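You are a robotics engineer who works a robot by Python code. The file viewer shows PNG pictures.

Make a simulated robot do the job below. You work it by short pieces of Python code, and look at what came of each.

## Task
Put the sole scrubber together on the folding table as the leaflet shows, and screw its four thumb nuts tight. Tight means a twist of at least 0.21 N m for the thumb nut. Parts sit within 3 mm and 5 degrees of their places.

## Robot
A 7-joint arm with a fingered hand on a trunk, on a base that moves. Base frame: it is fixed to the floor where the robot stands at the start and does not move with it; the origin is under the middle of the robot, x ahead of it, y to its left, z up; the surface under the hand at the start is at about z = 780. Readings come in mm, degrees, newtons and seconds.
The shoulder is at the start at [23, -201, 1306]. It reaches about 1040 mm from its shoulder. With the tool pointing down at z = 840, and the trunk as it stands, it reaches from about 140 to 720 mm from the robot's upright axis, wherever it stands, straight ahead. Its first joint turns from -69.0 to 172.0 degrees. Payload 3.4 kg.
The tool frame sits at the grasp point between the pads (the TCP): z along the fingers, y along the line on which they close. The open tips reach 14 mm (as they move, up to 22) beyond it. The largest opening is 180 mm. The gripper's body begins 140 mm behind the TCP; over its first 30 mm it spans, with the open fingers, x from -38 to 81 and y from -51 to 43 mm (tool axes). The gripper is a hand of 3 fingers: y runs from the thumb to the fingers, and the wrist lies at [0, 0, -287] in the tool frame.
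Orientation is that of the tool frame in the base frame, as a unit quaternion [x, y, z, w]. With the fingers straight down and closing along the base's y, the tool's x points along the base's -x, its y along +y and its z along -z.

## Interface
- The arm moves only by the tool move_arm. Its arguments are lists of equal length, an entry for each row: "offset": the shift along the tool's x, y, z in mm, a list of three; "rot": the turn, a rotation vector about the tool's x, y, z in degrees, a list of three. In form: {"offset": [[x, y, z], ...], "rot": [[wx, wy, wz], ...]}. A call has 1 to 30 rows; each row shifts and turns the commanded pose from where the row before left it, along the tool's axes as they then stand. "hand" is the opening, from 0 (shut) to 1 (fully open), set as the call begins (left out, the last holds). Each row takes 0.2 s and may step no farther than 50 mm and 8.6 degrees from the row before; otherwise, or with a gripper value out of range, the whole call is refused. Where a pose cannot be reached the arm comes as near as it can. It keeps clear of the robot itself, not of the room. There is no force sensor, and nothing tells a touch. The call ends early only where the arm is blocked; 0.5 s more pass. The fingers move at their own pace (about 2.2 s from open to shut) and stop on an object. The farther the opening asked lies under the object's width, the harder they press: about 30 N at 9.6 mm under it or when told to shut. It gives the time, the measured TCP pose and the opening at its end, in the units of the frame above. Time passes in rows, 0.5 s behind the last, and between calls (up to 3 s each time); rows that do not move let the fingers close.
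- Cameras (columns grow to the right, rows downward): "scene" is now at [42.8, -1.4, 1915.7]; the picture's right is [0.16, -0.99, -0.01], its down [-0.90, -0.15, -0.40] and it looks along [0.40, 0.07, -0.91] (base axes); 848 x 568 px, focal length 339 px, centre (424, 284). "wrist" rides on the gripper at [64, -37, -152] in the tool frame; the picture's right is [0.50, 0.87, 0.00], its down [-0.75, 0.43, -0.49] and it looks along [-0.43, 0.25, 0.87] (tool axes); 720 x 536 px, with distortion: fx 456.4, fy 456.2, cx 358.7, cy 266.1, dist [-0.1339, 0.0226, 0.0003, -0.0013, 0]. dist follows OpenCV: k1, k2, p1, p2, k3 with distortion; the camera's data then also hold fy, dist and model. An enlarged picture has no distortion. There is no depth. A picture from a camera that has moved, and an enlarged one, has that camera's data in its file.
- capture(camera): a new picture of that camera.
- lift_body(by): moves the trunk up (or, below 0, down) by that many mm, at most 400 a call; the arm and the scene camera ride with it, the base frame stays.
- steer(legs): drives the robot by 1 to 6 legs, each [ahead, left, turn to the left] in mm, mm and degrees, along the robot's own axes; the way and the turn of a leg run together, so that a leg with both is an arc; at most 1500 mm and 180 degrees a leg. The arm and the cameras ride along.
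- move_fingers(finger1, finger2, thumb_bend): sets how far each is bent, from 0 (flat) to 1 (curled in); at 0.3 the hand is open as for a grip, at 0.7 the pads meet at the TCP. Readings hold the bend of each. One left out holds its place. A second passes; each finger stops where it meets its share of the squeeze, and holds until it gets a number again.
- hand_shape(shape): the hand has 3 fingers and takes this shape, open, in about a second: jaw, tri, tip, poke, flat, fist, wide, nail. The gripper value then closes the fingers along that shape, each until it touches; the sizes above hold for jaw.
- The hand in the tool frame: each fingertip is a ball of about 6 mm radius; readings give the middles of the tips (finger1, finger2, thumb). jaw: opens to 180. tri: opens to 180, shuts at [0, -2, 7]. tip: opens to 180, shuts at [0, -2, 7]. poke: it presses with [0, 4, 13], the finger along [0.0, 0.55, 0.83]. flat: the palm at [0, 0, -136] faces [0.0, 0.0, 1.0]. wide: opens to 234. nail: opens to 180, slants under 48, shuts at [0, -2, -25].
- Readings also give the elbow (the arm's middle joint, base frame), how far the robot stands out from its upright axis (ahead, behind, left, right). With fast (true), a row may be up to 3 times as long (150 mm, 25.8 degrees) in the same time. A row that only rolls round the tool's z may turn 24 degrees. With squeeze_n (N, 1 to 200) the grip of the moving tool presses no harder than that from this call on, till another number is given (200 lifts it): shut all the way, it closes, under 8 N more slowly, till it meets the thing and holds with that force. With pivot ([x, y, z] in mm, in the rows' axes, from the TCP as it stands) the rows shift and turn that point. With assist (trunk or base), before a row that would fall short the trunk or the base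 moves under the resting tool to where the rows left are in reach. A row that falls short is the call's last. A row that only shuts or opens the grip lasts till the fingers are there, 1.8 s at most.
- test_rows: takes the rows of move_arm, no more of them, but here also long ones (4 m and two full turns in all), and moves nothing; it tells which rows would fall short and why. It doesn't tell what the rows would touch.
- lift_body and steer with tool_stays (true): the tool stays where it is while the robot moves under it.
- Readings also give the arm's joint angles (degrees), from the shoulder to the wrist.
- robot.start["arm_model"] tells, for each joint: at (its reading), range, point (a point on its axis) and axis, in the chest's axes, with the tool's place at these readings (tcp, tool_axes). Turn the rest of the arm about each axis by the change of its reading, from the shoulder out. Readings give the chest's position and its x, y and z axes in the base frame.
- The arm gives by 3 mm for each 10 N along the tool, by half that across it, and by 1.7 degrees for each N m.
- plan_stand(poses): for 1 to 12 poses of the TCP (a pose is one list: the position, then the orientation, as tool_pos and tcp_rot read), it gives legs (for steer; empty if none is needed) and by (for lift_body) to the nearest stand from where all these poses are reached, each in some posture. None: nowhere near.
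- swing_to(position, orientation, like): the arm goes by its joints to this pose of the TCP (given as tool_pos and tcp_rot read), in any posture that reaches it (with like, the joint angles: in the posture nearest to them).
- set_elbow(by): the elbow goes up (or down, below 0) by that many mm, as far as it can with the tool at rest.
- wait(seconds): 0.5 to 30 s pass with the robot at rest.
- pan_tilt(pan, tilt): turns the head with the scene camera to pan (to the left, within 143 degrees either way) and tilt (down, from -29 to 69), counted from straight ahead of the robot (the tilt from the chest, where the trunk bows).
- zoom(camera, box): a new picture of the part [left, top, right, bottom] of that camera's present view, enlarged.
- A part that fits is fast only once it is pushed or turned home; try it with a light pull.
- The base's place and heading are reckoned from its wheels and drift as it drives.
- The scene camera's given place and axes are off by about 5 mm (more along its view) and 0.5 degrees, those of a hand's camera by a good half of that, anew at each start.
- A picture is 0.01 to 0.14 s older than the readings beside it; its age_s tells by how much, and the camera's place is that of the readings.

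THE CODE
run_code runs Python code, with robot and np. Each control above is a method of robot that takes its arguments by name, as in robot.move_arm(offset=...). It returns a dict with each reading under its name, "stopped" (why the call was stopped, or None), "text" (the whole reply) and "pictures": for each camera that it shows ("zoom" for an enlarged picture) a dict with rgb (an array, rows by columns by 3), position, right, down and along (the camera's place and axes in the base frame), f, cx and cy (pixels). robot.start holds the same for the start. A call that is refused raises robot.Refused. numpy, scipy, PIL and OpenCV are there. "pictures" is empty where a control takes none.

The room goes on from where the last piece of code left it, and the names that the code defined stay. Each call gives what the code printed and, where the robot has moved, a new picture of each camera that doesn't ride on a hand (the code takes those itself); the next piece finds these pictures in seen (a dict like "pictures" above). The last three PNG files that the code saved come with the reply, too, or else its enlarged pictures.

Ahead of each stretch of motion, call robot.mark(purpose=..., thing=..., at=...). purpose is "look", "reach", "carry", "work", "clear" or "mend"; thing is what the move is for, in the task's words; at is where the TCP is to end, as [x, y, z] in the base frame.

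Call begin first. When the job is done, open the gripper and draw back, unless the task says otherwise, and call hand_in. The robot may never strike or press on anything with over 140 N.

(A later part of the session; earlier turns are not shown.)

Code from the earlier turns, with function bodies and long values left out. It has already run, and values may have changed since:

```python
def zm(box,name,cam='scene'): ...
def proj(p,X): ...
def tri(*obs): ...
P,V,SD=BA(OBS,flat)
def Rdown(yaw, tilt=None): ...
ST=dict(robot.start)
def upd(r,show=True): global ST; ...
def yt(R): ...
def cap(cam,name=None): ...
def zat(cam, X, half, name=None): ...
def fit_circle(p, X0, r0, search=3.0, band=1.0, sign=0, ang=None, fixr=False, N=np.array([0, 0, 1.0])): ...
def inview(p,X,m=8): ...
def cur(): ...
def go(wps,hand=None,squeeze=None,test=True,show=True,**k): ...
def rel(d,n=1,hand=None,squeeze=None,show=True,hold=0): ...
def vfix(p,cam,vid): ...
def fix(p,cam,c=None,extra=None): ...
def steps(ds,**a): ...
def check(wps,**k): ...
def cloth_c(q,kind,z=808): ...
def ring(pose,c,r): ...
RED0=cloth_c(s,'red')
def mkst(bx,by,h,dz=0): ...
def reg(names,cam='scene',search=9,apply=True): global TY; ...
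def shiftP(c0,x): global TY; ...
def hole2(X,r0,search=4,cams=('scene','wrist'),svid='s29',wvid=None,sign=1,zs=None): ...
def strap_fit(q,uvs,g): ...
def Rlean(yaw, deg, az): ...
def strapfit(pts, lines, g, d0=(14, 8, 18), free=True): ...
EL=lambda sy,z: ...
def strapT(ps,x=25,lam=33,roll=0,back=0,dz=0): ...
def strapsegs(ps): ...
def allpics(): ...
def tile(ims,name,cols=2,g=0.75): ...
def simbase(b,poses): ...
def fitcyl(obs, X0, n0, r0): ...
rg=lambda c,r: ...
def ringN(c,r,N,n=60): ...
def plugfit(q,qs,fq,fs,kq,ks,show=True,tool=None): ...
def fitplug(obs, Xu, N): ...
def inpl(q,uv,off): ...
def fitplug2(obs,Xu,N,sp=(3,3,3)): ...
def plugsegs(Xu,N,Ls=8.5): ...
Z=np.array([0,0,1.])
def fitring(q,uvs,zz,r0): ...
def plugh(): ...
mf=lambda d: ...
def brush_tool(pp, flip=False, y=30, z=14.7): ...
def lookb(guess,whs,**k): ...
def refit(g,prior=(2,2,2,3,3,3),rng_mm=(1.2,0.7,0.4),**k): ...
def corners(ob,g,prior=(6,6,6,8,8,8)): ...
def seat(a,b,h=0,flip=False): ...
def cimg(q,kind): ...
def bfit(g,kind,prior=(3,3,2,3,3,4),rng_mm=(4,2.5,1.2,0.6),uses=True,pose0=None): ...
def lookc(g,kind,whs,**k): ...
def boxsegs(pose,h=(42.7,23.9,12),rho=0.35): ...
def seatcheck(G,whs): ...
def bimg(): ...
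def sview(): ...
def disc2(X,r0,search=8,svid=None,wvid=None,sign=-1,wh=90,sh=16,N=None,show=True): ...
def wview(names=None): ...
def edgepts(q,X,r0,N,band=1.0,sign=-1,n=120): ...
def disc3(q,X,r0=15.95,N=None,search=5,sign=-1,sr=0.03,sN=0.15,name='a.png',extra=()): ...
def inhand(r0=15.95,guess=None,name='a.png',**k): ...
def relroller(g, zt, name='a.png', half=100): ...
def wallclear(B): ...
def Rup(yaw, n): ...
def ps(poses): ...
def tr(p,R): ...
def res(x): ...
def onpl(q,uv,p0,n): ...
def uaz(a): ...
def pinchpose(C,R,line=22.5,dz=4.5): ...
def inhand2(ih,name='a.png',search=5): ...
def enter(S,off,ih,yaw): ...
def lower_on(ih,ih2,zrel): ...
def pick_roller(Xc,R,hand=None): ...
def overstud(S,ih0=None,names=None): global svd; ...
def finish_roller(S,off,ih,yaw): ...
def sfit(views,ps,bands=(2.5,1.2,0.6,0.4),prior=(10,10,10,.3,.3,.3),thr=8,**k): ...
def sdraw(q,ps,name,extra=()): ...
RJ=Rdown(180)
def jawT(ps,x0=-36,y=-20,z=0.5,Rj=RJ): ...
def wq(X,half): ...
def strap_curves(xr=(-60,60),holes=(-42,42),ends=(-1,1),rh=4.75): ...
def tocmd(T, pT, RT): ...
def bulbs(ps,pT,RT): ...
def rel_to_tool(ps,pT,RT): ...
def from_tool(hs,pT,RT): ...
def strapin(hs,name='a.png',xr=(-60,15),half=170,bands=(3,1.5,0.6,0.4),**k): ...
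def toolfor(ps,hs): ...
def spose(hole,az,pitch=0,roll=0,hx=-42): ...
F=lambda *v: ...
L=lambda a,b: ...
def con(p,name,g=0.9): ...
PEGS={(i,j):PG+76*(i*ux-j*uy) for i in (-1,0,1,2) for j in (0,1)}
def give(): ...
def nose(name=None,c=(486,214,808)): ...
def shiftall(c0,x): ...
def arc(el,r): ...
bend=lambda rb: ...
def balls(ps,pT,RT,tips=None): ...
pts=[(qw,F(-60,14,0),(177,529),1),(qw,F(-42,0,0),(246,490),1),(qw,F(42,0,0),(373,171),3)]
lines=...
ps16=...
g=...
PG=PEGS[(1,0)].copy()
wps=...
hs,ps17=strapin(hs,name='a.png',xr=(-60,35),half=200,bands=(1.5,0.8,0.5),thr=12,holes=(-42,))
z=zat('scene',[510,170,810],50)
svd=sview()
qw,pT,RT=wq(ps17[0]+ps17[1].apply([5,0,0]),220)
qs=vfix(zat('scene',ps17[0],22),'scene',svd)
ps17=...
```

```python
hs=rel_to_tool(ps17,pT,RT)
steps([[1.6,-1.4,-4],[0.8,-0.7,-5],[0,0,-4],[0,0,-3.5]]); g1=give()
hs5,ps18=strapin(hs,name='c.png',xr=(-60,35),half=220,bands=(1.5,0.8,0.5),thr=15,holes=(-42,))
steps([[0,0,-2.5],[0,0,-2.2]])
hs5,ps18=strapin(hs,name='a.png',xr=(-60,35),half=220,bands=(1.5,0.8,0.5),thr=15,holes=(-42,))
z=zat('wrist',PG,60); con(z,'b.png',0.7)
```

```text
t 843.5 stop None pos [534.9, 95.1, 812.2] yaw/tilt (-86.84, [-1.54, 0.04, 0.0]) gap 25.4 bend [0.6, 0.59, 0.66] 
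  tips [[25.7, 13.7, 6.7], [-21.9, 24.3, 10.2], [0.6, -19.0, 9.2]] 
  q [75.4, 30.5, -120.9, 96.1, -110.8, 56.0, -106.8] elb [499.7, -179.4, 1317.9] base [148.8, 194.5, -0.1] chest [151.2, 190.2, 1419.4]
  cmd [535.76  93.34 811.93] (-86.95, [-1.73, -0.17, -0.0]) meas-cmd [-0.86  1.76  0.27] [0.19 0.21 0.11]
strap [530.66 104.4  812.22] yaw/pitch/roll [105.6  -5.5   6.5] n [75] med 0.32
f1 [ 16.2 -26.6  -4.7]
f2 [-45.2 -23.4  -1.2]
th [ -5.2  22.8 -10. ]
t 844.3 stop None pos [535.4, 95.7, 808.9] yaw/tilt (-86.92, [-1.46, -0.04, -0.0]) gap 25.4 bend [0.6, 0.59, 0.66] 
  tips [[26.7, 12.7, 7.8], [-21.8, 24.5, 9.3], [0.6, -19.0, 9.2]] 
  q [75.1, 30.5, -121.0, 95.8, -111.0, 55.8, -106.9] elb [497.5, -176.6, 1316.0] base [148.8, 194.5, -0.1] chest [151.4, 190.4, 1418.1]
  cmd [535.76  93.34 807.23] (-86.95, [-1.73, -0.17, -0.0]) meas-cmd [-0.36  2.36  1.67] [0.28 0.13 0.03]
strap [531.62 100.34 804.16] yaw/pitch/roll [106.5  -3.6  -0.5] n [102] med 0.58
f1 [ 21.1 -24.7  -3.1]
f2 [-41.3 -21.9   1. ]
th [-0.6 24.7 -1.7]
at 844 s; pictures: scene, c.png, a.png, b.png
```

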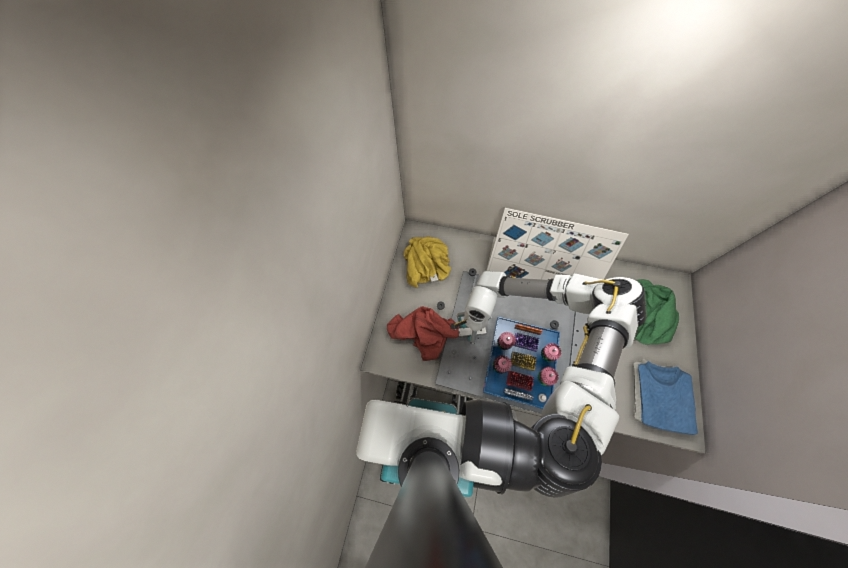

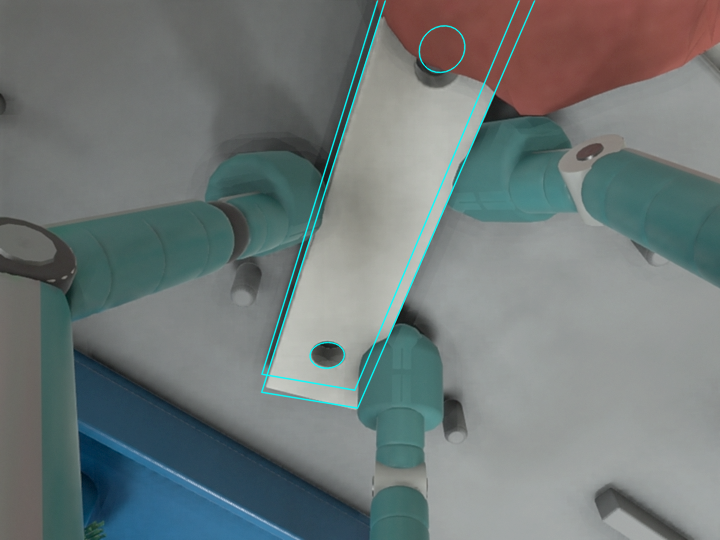

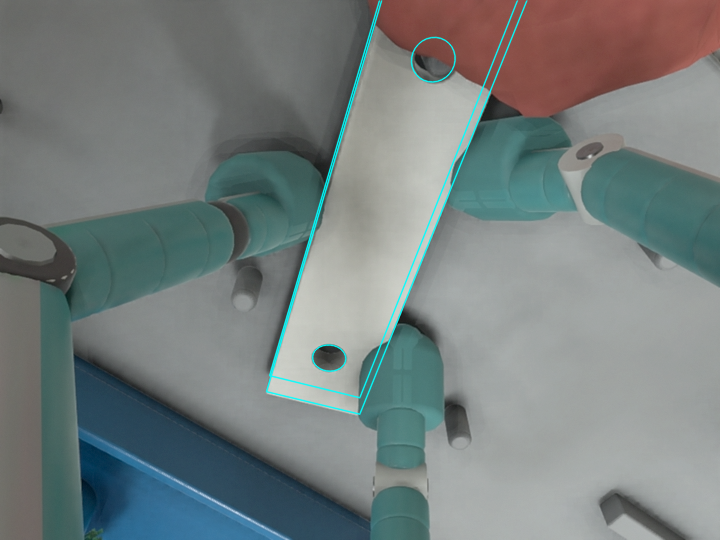

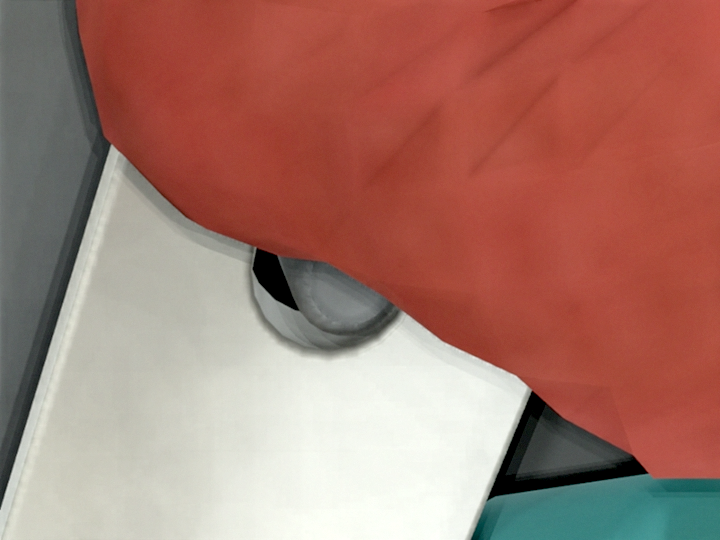

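```python
p,R=cur(); robot.mark(purpose='clear',thing='white strap',at=[float(p[0]),float(p[1]),850.0])
upd(robot.move_fingers(finger1=0.58,finger2=0.575,thumb_bend=0.62))
z=zat('wrist',PG,90); con(z,'c.png',0.7)
CP=PG+uaz(100)*72; robot.mark(purpose='mend',thing='red shirt',at=[float(CP[0]),float(CP[1]),802.0])
wps=[(p+[0,0,45],R),([CP[0]+4,CP[1]-30,868],Rdown(300)),([CP[0],CP[1],852],Rdown(310))]
check(wps,blend=18); go(wps,blend=18,v=30)
upd(robot.move_fingers(finger1=0.58,finger2=0.58,thumb_bend=0.58))
z=zat('scene',[510,170,810],45); con(z,'b.png',0.8); w=cap('wrist','a.png')
```

```text
t 845.8 stop None pos [535.9, 93.9, 809.2] yaw/tilt (-86.92, [-1.78, -0.05, -0.0]) gap 37.8 bend [0.57, 0.61, 0.62] 
  tips [[31.0, 16.0, 7.7], [-17.3, 23.2, 8.1], [-0.4, -27.6, 8.7]] 
  q [75.1, 30.3, -121.1, 95.6, -111.2, 56.1, -106.6] elb [501.8, -174.7, 1312.5] base [148.7, 194.4, -0.1] chest [149.3, 189.3, 1418.9]
rows 9 q end [  79.   17. -120.   97. -107.   59. -131.] err 0.1 clear {'right': (473, 'elbow'), 'left': (194, 'wrist'), 'far': (322, 'wrist'), 'table': (162, 'hand')} | every row is in reach
t 848.1 stop None pos [511.1, 212.0, 852.4] yaw/tilt (-49.8, [-0.01, 0.26, 0.0]) gap 37.7 bend [0.57, 0.57, 0.62] 
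  tips [[32.0, 16.6, 8.3], [-31.3, 18.1, 8.3], [0.4, -25.6, 8.5]] 
  q [78.8, 16.3, -120.1, 96.8, -106.8, 59.3, -131.9] elb [535.9, -84.8, 1332.9] base [148.8, 194.5, -0.1] chest [151.0, 189.8, 1419.6]
  cmd [510.08 211.63 852.  ] (-50.0, [0.0, 0.0, 0.0]) meas-cmd [1.02 0.37 0.4 ] [-0.01  0.26  0.2 ]
t 849.0 stop None pos [511.2, 212.0, 852.4] yaw/tilt (-49.8, [0.1, 0.21, 0.0]) gap 46.7 bend [0.57, 0.57, 0.57] 
  tips [[32.0, 16.6, 8.3], [-31.3, 18.1, 8.3], [-0.7, -36.6, 8.4]] 
  q [78.8, 16.3, -120.1, 96.8, -106.8, 59.2, -131.9] elb [537.3, -84.4, 1331.8] base [148.8, 194.5, -0.1] chest [151.0, 189.8, 1419.6]
at 849 s; pictures: scene, c.png, b.png, a.png
```

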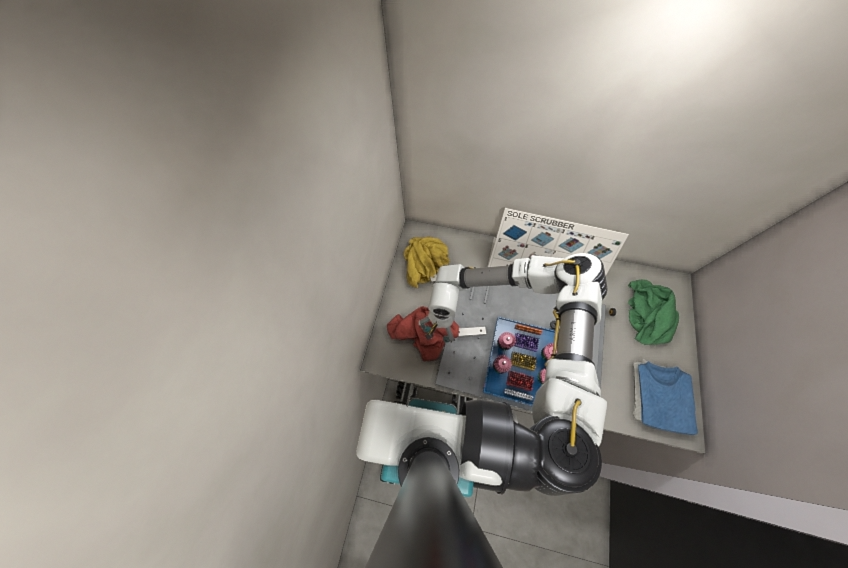

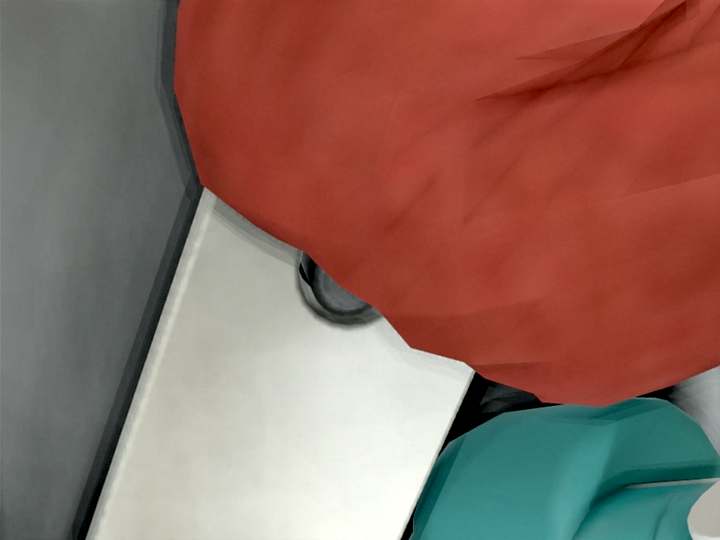

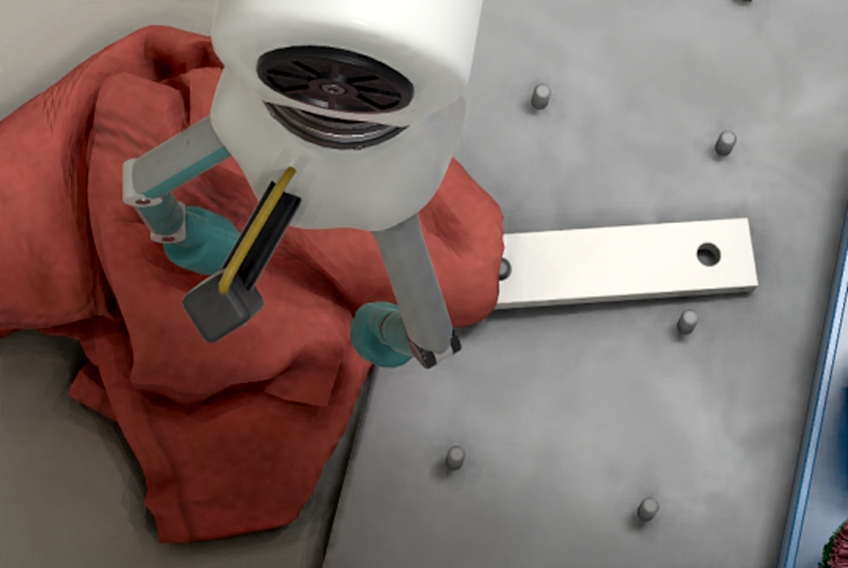

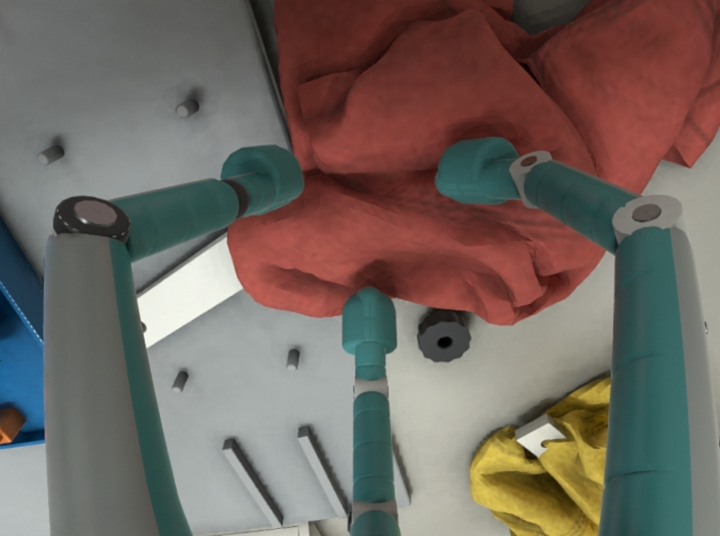

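```python
p,R=cur()
go([([p[0],p[1],804.5],R)],v=25,squeeze=15)
upd(robot.move_fingers(finger1=0.7,finger2=0.7,thumb_bend=0.7))
p,R=cur(); u=uaz(98); robot.mark(purpose='mend',thing='red shirt',at=(p+u*60+[0,0,16]).round(1).tolist())
go([(p+u*3+[0,0,8],R),(p+u*26+[0,0,14],R)],v=12,blend=4)
z=zat('scene',[510,170,810],45); con(z,'b.png',0.8); w=cap('wrist','a.png')
```

```text
t 850.2 stop None pos [510.6, 212.8, 807.5] yaw/tilt (-49.8, [0.15, 0.06, 0.0]) gap 46.2 bend [0.57, 0.57, 0.57] 
  tips [[30.8, 17.4, 6.3], [-31.4, 18.1, 6.7], [-0.7, -36.6, 8.4]] 
  q [74.4, 14.7, -121.5, 91.4, -109.3, 56.4, -133.0] elb [529.6, -79.2, 1300.2] base [148.8, 194.5, -0.1] chest [150.5, 189.8, 1419.7]
  cmd [510.08 211.63 804.5 ] (-50.0, [0.0, 0.0, 0.0]) meas-cmd [0.52 1.17 3.  ] [0.15 0.06 0.2 ]
t 851.5 stop None pos [511.7, 210.5, 806.7] yaw/tilt (-49.8, [0.01, -0.26, 0.0]) gap 4.0 bend [0.68, 0.62, 0.69] 
  tips [[10.4, 5.2, 8.2], [-19.6, 10.8, 9.3], [0.5, -10.2, 8.1]] 
  q [74.4, 14.7, -121.5, 91.4, -109.7, 56.4, -132.8] elb [532.0, -75.9, 1302.2] base [148.8, 194.5, -0.1] chest [152.4, 190.3, 1420.5]
t 853.3 stop None pos [508.3, 234.3, 815.5] yaw/tilt (-49.8, [-0.36, 0.04, 0.0]) gap 2.6 bend [0.69, 0.66, 0.69] 
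  tips [[8.0, 5.4, 8.0], [-14.3, 5.2, 8.6], [0.2, -10.3, 8.1]] 
  q [74.5, 11.8, -120.4, 90.6, -108.4, 58.3, -131.6] elb [533.1, -58.7, 1304.1] base [148.8, 194.4, -0.1] chest [151.8, 189.1, 1419.5]
  cmd [506.46 237.38 818.5 ] (-50.0, [0.0, 0.0, 0.0]) meas-cmd [ 1.84 -3.08 -3.  ] [-0.36  0.04  0.2 ]
at 855 s; pictures: scene, b.png, a.png
```

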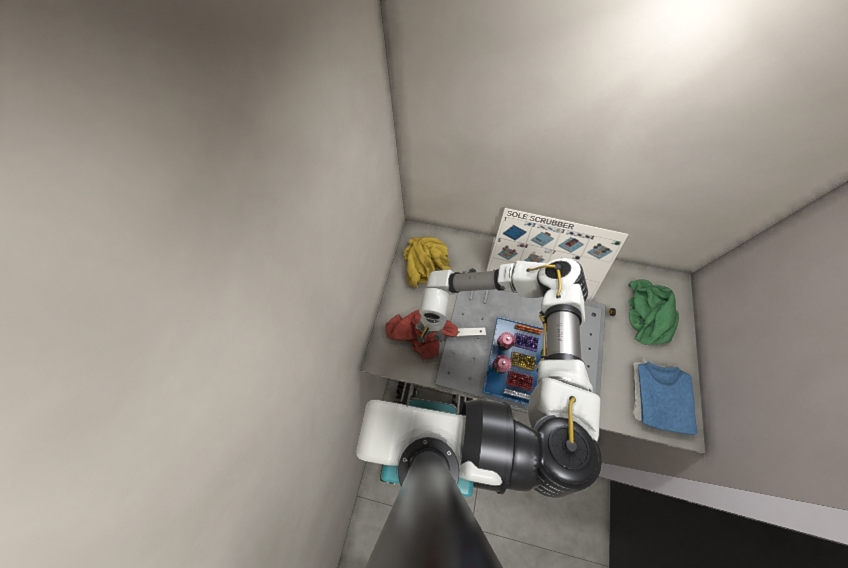

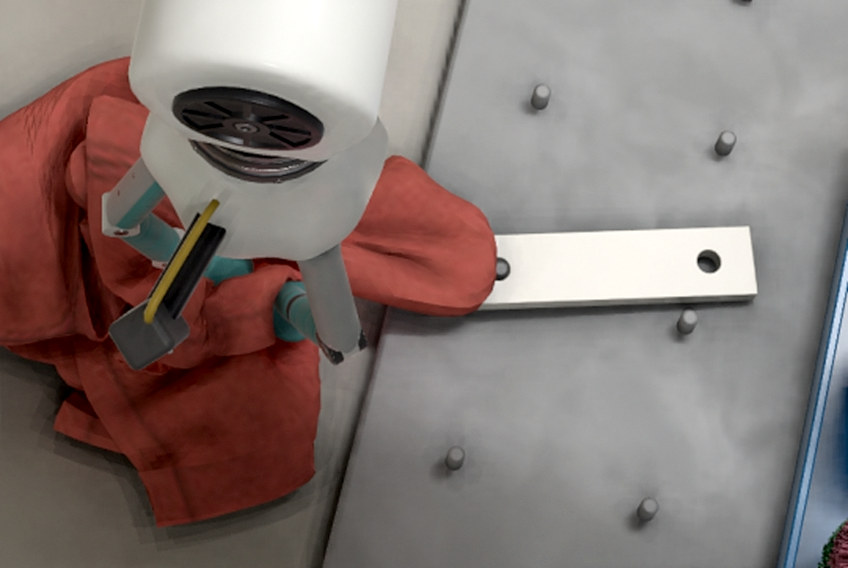

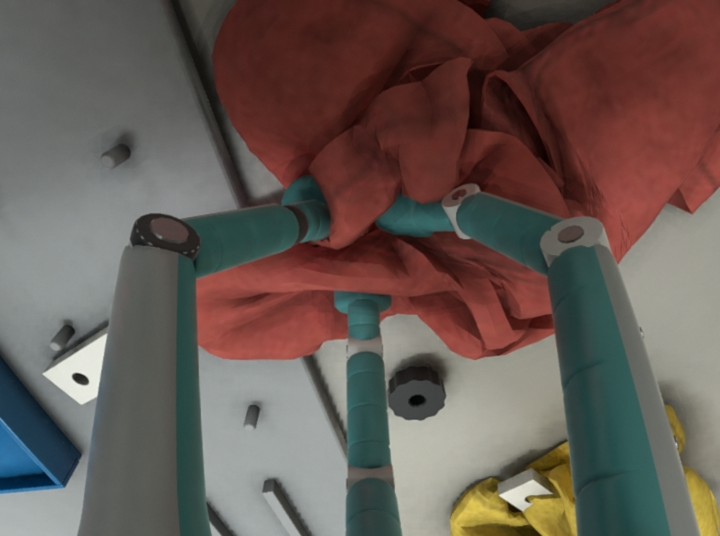

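```python
z=zat('scene',PG+[0,5,0],7); con(z,'a.png',0.7); z=zm([150,240,330,375],'b.png','wrist'); con(z,'b.png',0.7)
svd=sview(); qs=vfix(zat('scene',[530,100,800],22),'scene',svd); ps19=sfit([(qs,0.15)],spose([522,141.5,799],103,0,hx=42),xr=(-60,35),holes=(-42,),ends=(-1,),bands=(3,1.2,0.6),thr=15,prior=(3,3,3,.05,.05,.05)); sdraw(qs,ps19,'c.png')
```

```text
s85 ['h2', 'h4', 'h6', 'stFL', 'stNL'] [-0.07 -0.08 -0.14  0.01 -0.01  0.01] maxres 0.8
strap [533.5  100.54 797.69] yaw/pitch/roll [102.3  -2.4   6.6] n [135] med 0.42
at 863 s; pictures: a.png, b.png, c.png
```

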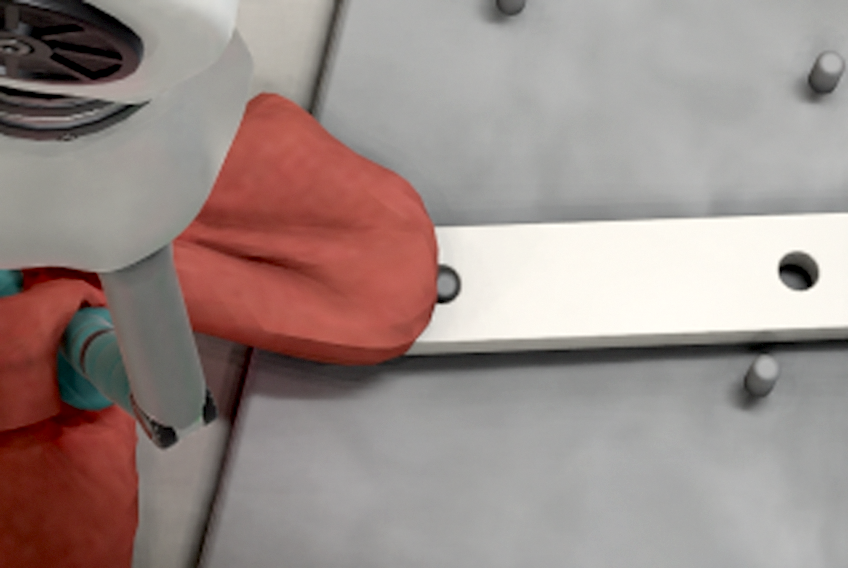

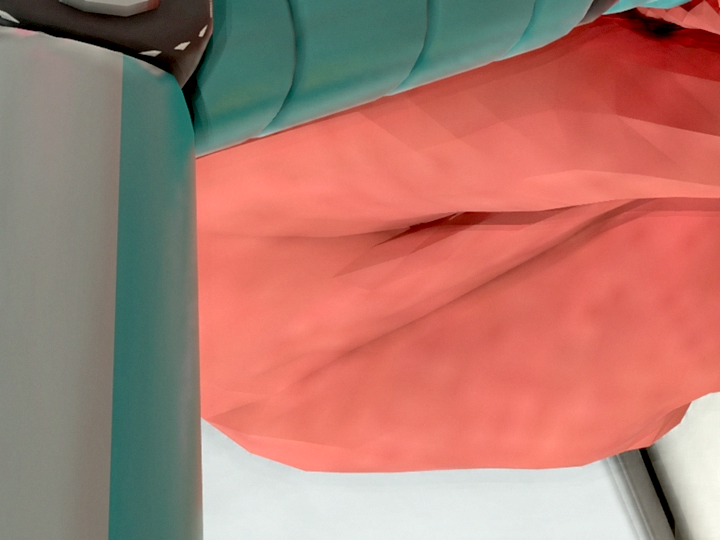

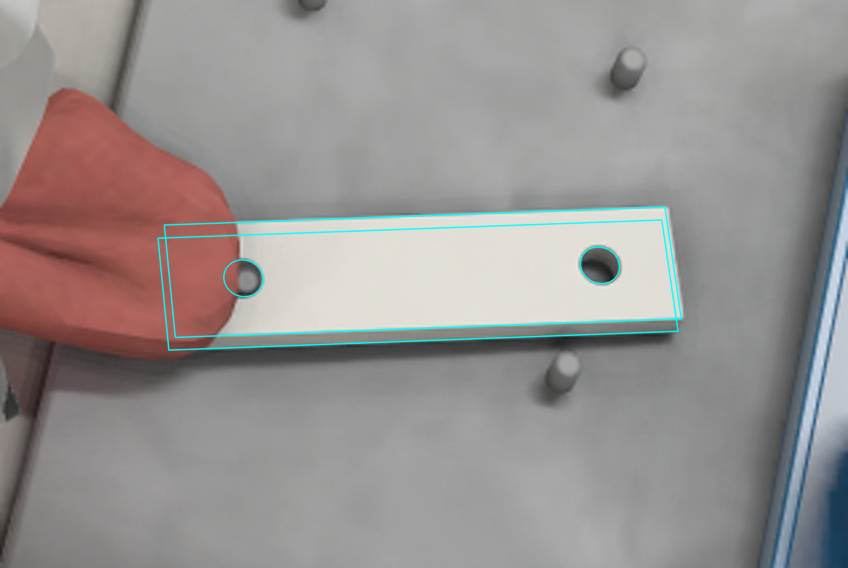

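```python
rel(-u*8+[0,0,-9],2)
z=zat('scene',PG+[0,-25,0],12); con(z,'a.png',0.7); w=cap('wrist','b.png')
```

```text
t 864.0 stop None pos [508.2, 228.8, 811.1] yaw/tilt (-49.8, [0.05, 0.1, 0.0]) gap 2.6 bend [0.69, 0.67, 0.69] 
  tips [[8.0, 5.4, 8.0], [-11.7, 6.2, 8.4], [0.2, -10.3, 8.1]] 
  q [74.0, 12.5, -120.7, 90.2, -108.8, 57.4, -132.2] elb [528.9, -62.4, 1297.8] base [148.8, 194.5, -0.1] chest [151.3, 189.6, 1419.5]
  cmd [507.58 229.46 809.5 ] (-50.0, [0.0, 0.0, 0.0]) meas-cmd [ 0.62 -0.66  1.6 ] [0.05 0.1  0.2 ]
at 864 s; pictures: scene, a.png, b.png
```

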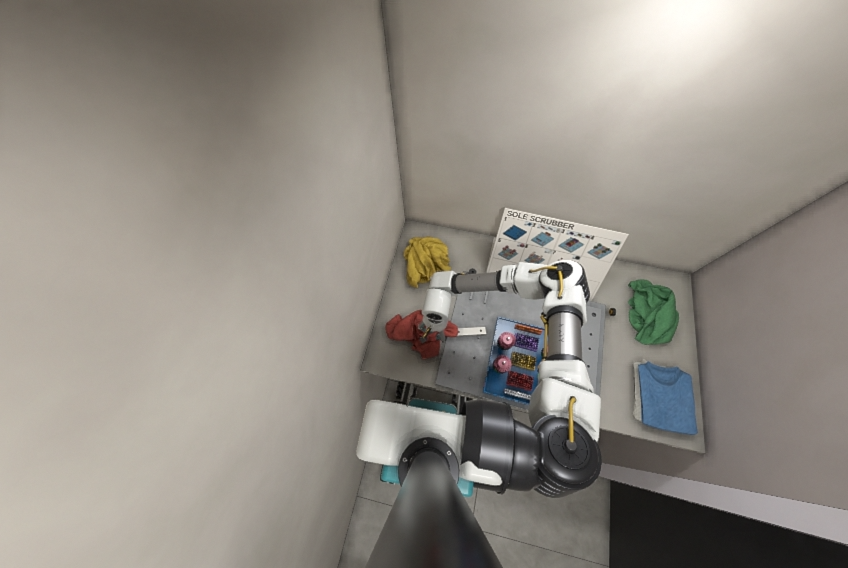

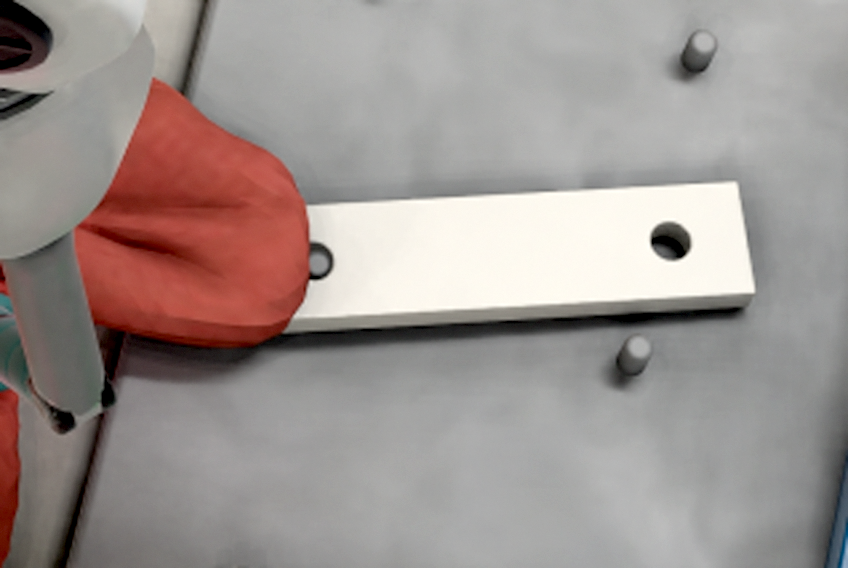

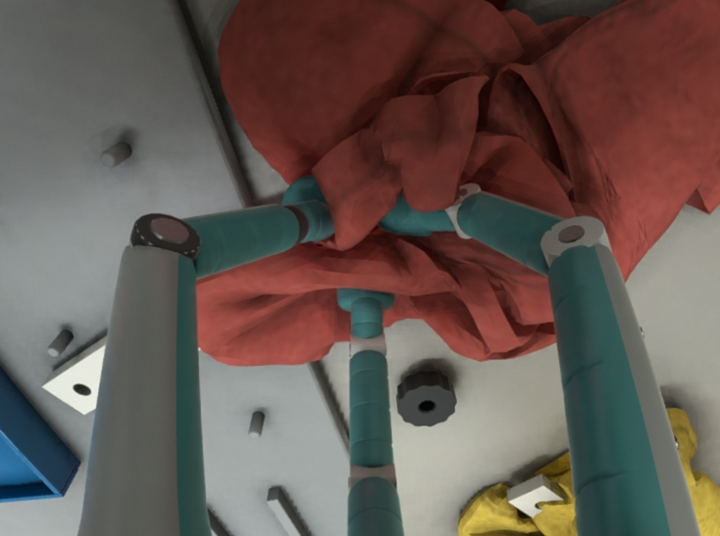

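```python
s=cap('scene','a.png')
z=zat('scene',[515,170,800],70,'b.png')
w=cap('wrist','c.png')
print(ST)
print(P)
print(PEGS)
```

```text
{'stopped': None, 'time': 864.0, 'tool_pos': [508.2, 228.8, 811.1], 'tcp_rot': [0.421, 0.907, 0.0, -0.001], 'finger_gap': 2.6, 'shape': 'fingers', 'bend': [0.69, 0.67, 0.69], 'fingertips': [[8.0, 5.4, 8.0], [-11.7, 6.2, 8.4], [0.2, -10.3, 8.1]], 'joint angles': [74.0, 12.5, -120.7, 90.2, -108.8, 57.4, -132.2], 'elbow': [528.9, -62.4, 1297.8], "joints allow a turn about the tool's z of": [350.0, -40.0], 'trunk travel left (down, up)': [-525.0, 17.0], 'robot x, y, heading': [148.8, 194.5, -0.1], 'stands out': [485.0, 283.0, 269.0, 339.0], 'chest position': [151.3, 189.6, 1419.5], 'chest axes': [[1.0, 0.0054, -0.0027], [-0.0054, 1.0, 0.0032], [0.0028, -0.0032, 1.0]], 'head pan, tilt': [9.5, 66.2], 'cmd': (array([507.58, 229.46, 809.5 ]), Rotation.from_matrix(array([[-0.64,  0.77,  0.  ],
                            [ 0.77,  0.64,  0.  ],
                            [-0.  ,  0.  , -1.  ]])))}
{'coL': array([337.03, -60.34, 806.46]), 'coR': array([ 332.25, -110.16,  806.48]), 'h1': array([ 479.79, -280.18,  802.7 ]), 'h2': array([ 475.01, -330.07,  802.61]), 'h3': array([ 544.53, -286.43,  802.74]), 'nut3': array([ 604.63, -206.12,  810.39]), 'plug': array([ 338.49, -170.1 ,  806.43]), 'puL': array([524.35, -78.27, 806.37]), 'reL': array([384.88, -64.94, 806.38]), 'reR': array([ 380.06, -114.75,  806.46]), 'sqA': array([ 763.29, -396.46,  790.84]), 'sqB': array([ 770.29, -490.46,  790.75]), 'sqC': array([ 764.25, -396.45,  807.42]), 'sqD': array([ 772.16, -491.32,  807.04]), 'sqE': array([ 770.49, -397.58,  823.62]), 'sqL': array([572.19, -82.88, 806.39]), 'sqR': array([ 567.37, -132.65,  806.46]), 'stFL': array([501.45, -22.9 , 908.43]),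 'stFR': array([ 486.49, -178.35,  908.43]), 'stNR': array([ 402.82, -170.36,  908.42]), 'yeL': array([454.61, -71.59, 806.43]), 'yeR': array([ 449.8 , -121.46,  806.47]), 'puR': array([ 519.54, -128.12,  806.45]), 'stNL': array([417.74, -14.91, 908.4 ]), 'h4': array([ 539.76, -336.34,  802.67]), 'h5': array([ 599.28, -291.7 ,  802.74]), 'h6': array([ 594.51, -341.53,  802.7 ])}
{(-1, 0): array([371.28, 155.21, 802.  ]), (-1, 1): array([364.03,  79.56, 802.  ]), (0, 0): array([446.93, 147.97, 802.  ]), (0, 1): array([439.69,  72.31, 802.  ]), (1, 0): array([522.58, 140.73, 802.  ]), (1, 1): array([515.34,  65.07, 802.  ]), (2, 0): array([598.24, 133.48, 802.  ]), (2, 1): array([591.  ,  57.83, 802.  ])}
at 864 s; pictures: a.png, b.png, c.png
```

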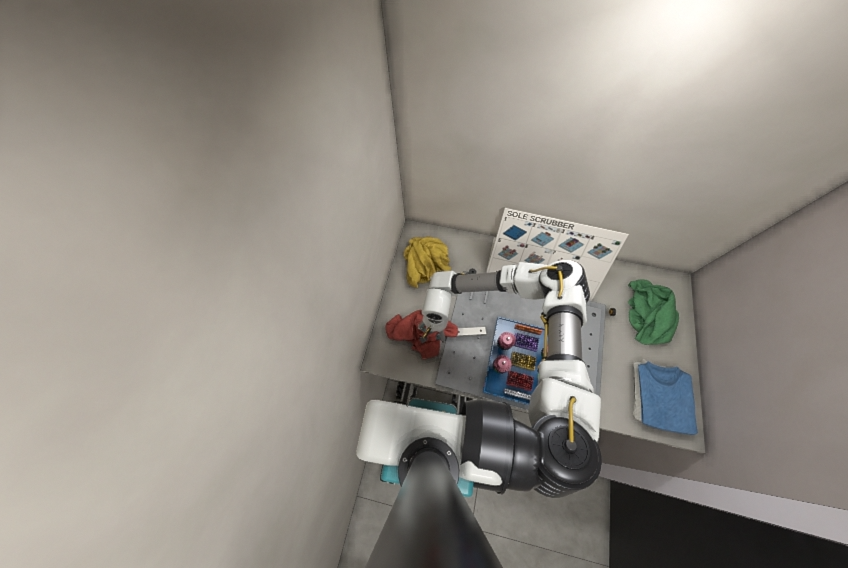

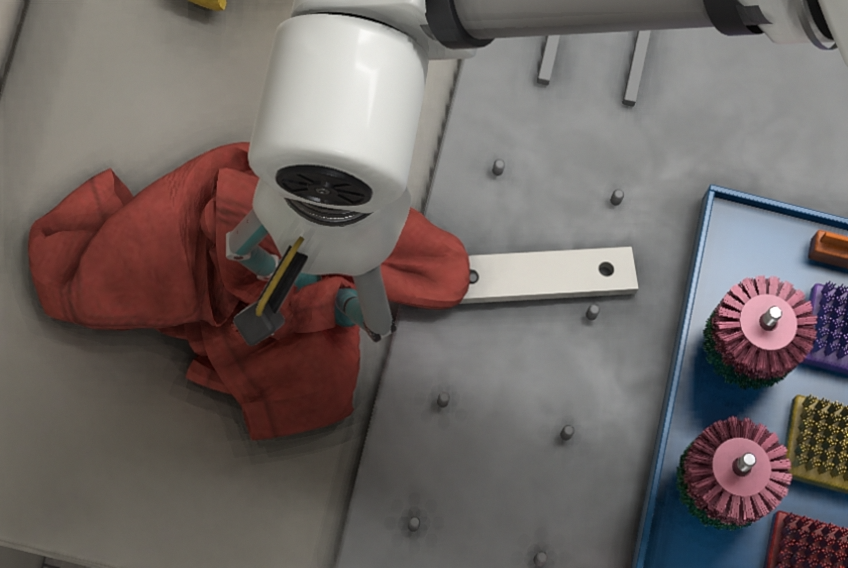

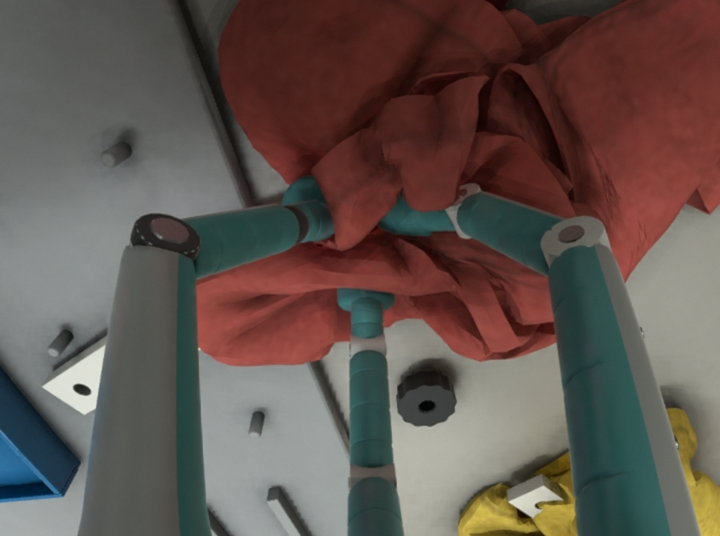

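```python
z=zat('scene',[522,141,802],18,'a.png')
con(z,'b.png',0.7)
z2=zat('wrist',[715,270,820],90,'c.png')
print(RJ.as_matrix())
```

```text
[[ 1. -0.  0.]
 [-0. -1.  0.]
 [-0.  0. -1.]]
at 864 s; pictures: a.png, b.png, c.png
```

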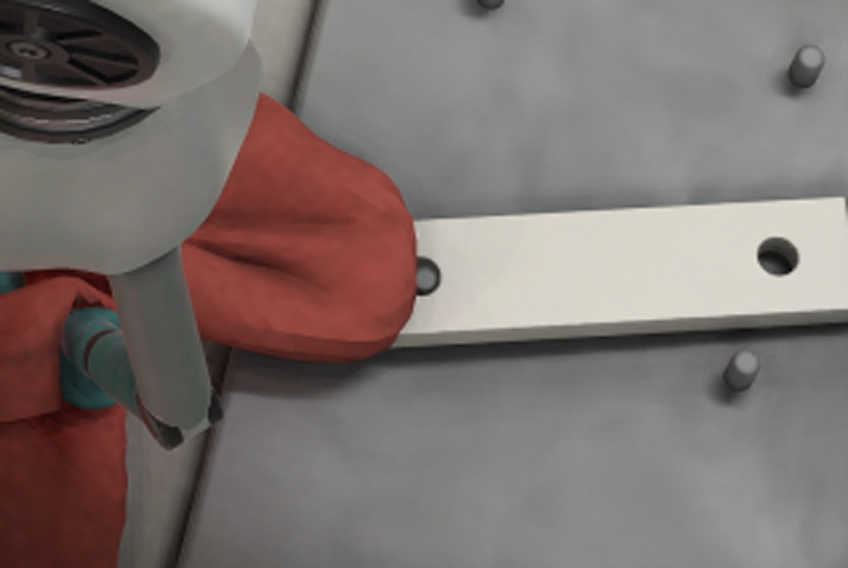

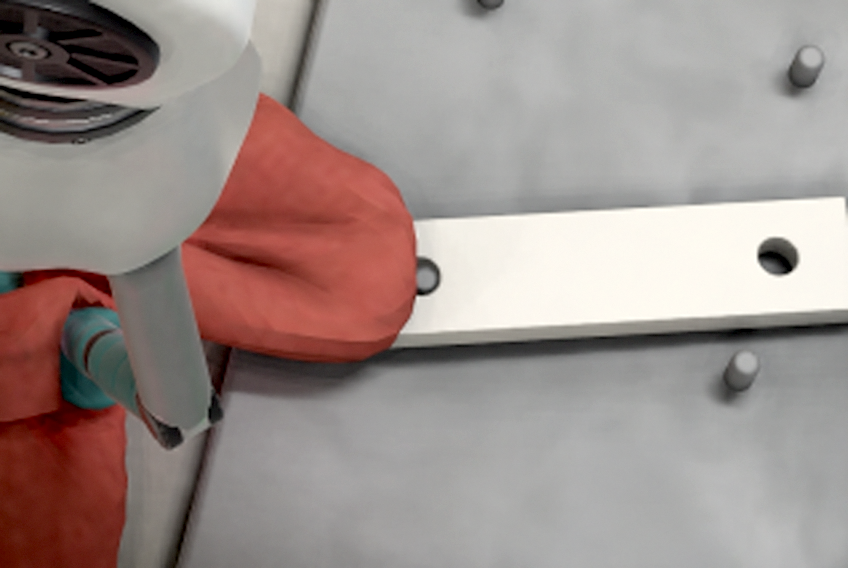

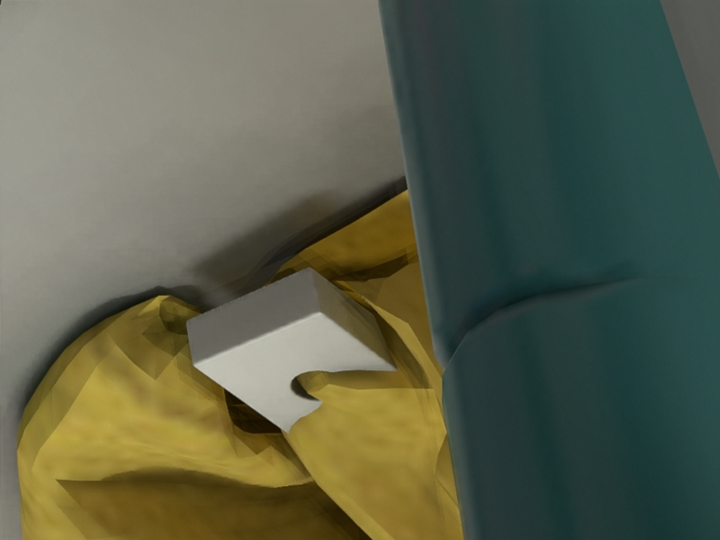

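```python
PG=PEGS[(1,0)].copy(); u=uaz(102)
T0=PG+u*28; T0[2]=865
robot.mark(purpose='mend',thing='red shirt caught on white strap',at=T0.tolist())
r=upd(robot.move_fingers(finger1=0.52,finger2=0.55,thumb_bend=0.55))
p,R=cur()
wps=[(p+[0,0,50],Rdown(305)),((p+T0)/2*[1,1,0]+[0,0,875],Rdown(220)),(T0,Rdown(132))]
check(wps)
w=cap('wrist','c.png')
```

```text
t 865.6 stop None pos [507.4, 229.3, 808.1] yaw/tilt (-49.8, [0.1, 0.21, 0.0]) gap 50.3 bend [0.57, 0.55, 0.55] 
  tips [[30.6, 17.4, 7.8], [-33.5, 20.0, 6.8], [-0.5, -40.6, 6.8]] 
  q [74.0, 12.6, -120.8, 90.2, -108.9, 57.3, -132.3] elb [531.2, -62.6, 1296.3] base [148.8, 194.5, -0.1] chest [152.3, 190.8, 1418.6]
rows 27 q end [  63.   30.  -97.  102. -118.   75.   35.] err 0.0 clear {'right': (488, 'elbow'), 'left': (143, 'cam'), 'far': (341, 'wrist'), 'table': (163, 'hand')} | every row is in reach
at 866 s; pictures: scene, c.png
```

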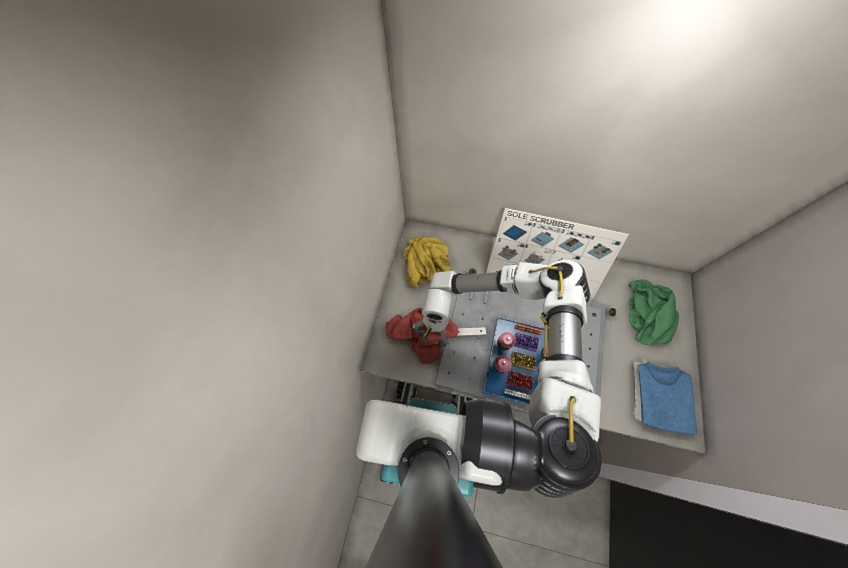

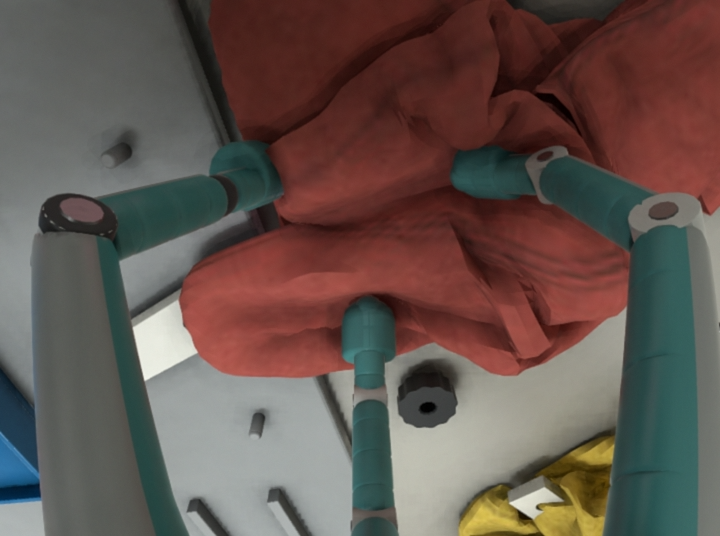

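```python
r=go(wps)
w=cap('wrist','a.png')
q_,pT,RT=wq(PG+u*8,110); con(q_,'b.png',0.7)
z=zat('scene',[515,200,800],60,'c.png')
```

```text
t 872.0 stop None pos [515.8, 169.6, 866.5] yaw/tilt (131.95, [-0.15, -0.06, -0.0]) gap 59.7 bend [0.52, 0.55, 0.55] 
  tips [[39.8, 22.7, 6.4], [-35.2, 20.0, 7.1], [-0.5, -40.6, 6.8]] 
  q [63.6, 29.6, -97.8, 102.3, -118.0, 75.8, 36.3] elb [480.4, -169.7, 1256.2] base [148.8, 194.5, -0.1] chest [151.8, 189.6, 1417.1]
  cmd [516.76 168.11 865.  ] (132.0, [0.0, 0.0, 0.0]) meas-cmd [-0.96  1.49  1.5 ] [-0.15 -0.06 -0.05]
at 872 s; pictures: scene, a.png, b.png, c.png
```

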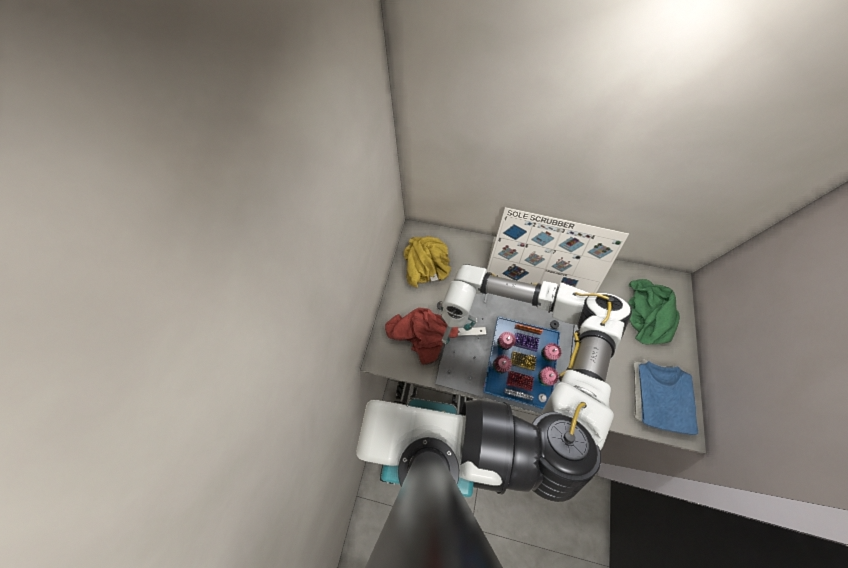

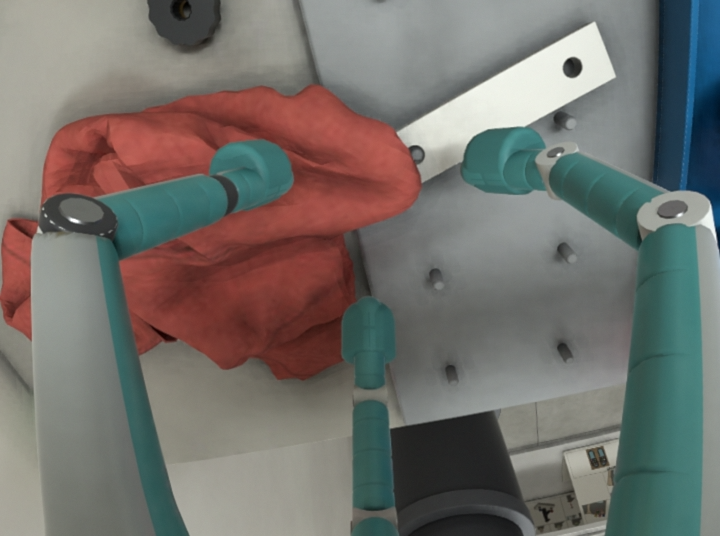

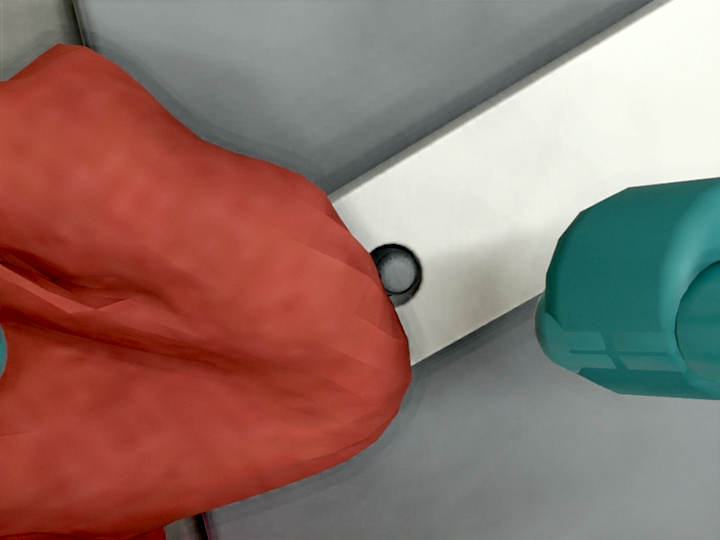

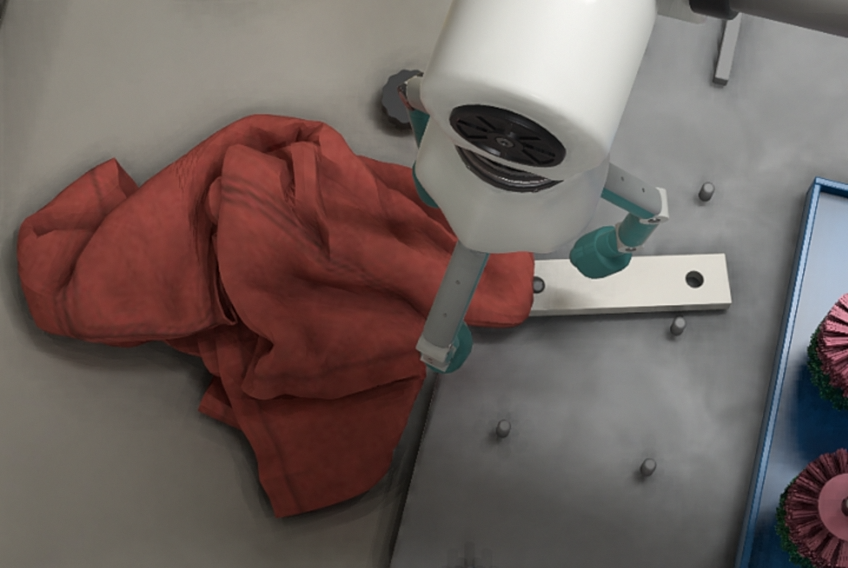

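```python
q1,pT,RT=wq(PG+u*3,45); con(q1,'a.png',0.6)
q2,pT,RT=wq(PG-u*45,150)
print(pT,yt(RT))
zs=fix(zat('scene',PG-u*40,30),'scene')
g=spose([PG[0],PG[1],802],102,0,0,hx=42)
ps=sfit([(q2,0.12),(zs,0.3)],g,xr=(-60,35),holes=(-42,),ends=(-1,))
sdraw(q2,ps,'b.png'); sdraw(zs,ps,'c.png')
print('far hole',ps[0]+ps[1].apply([42,0,0]),'free hole',ps[0]+ps[1].apply([-42,0,0]))
```

```text
[514.33 169.71 864.94] (131.81, [-0.07, 0.06, 0.0])
strap [530.32 101.55 806.  ] yaw/pitch/roll [102.1  -1.9   0.9] n [78, 48] med 0.24
far hole [521.54 142.6  807.36] free hole [539.1   60.5  804.63]
at 872 s; pictures: a.png, b.png, c.png
```

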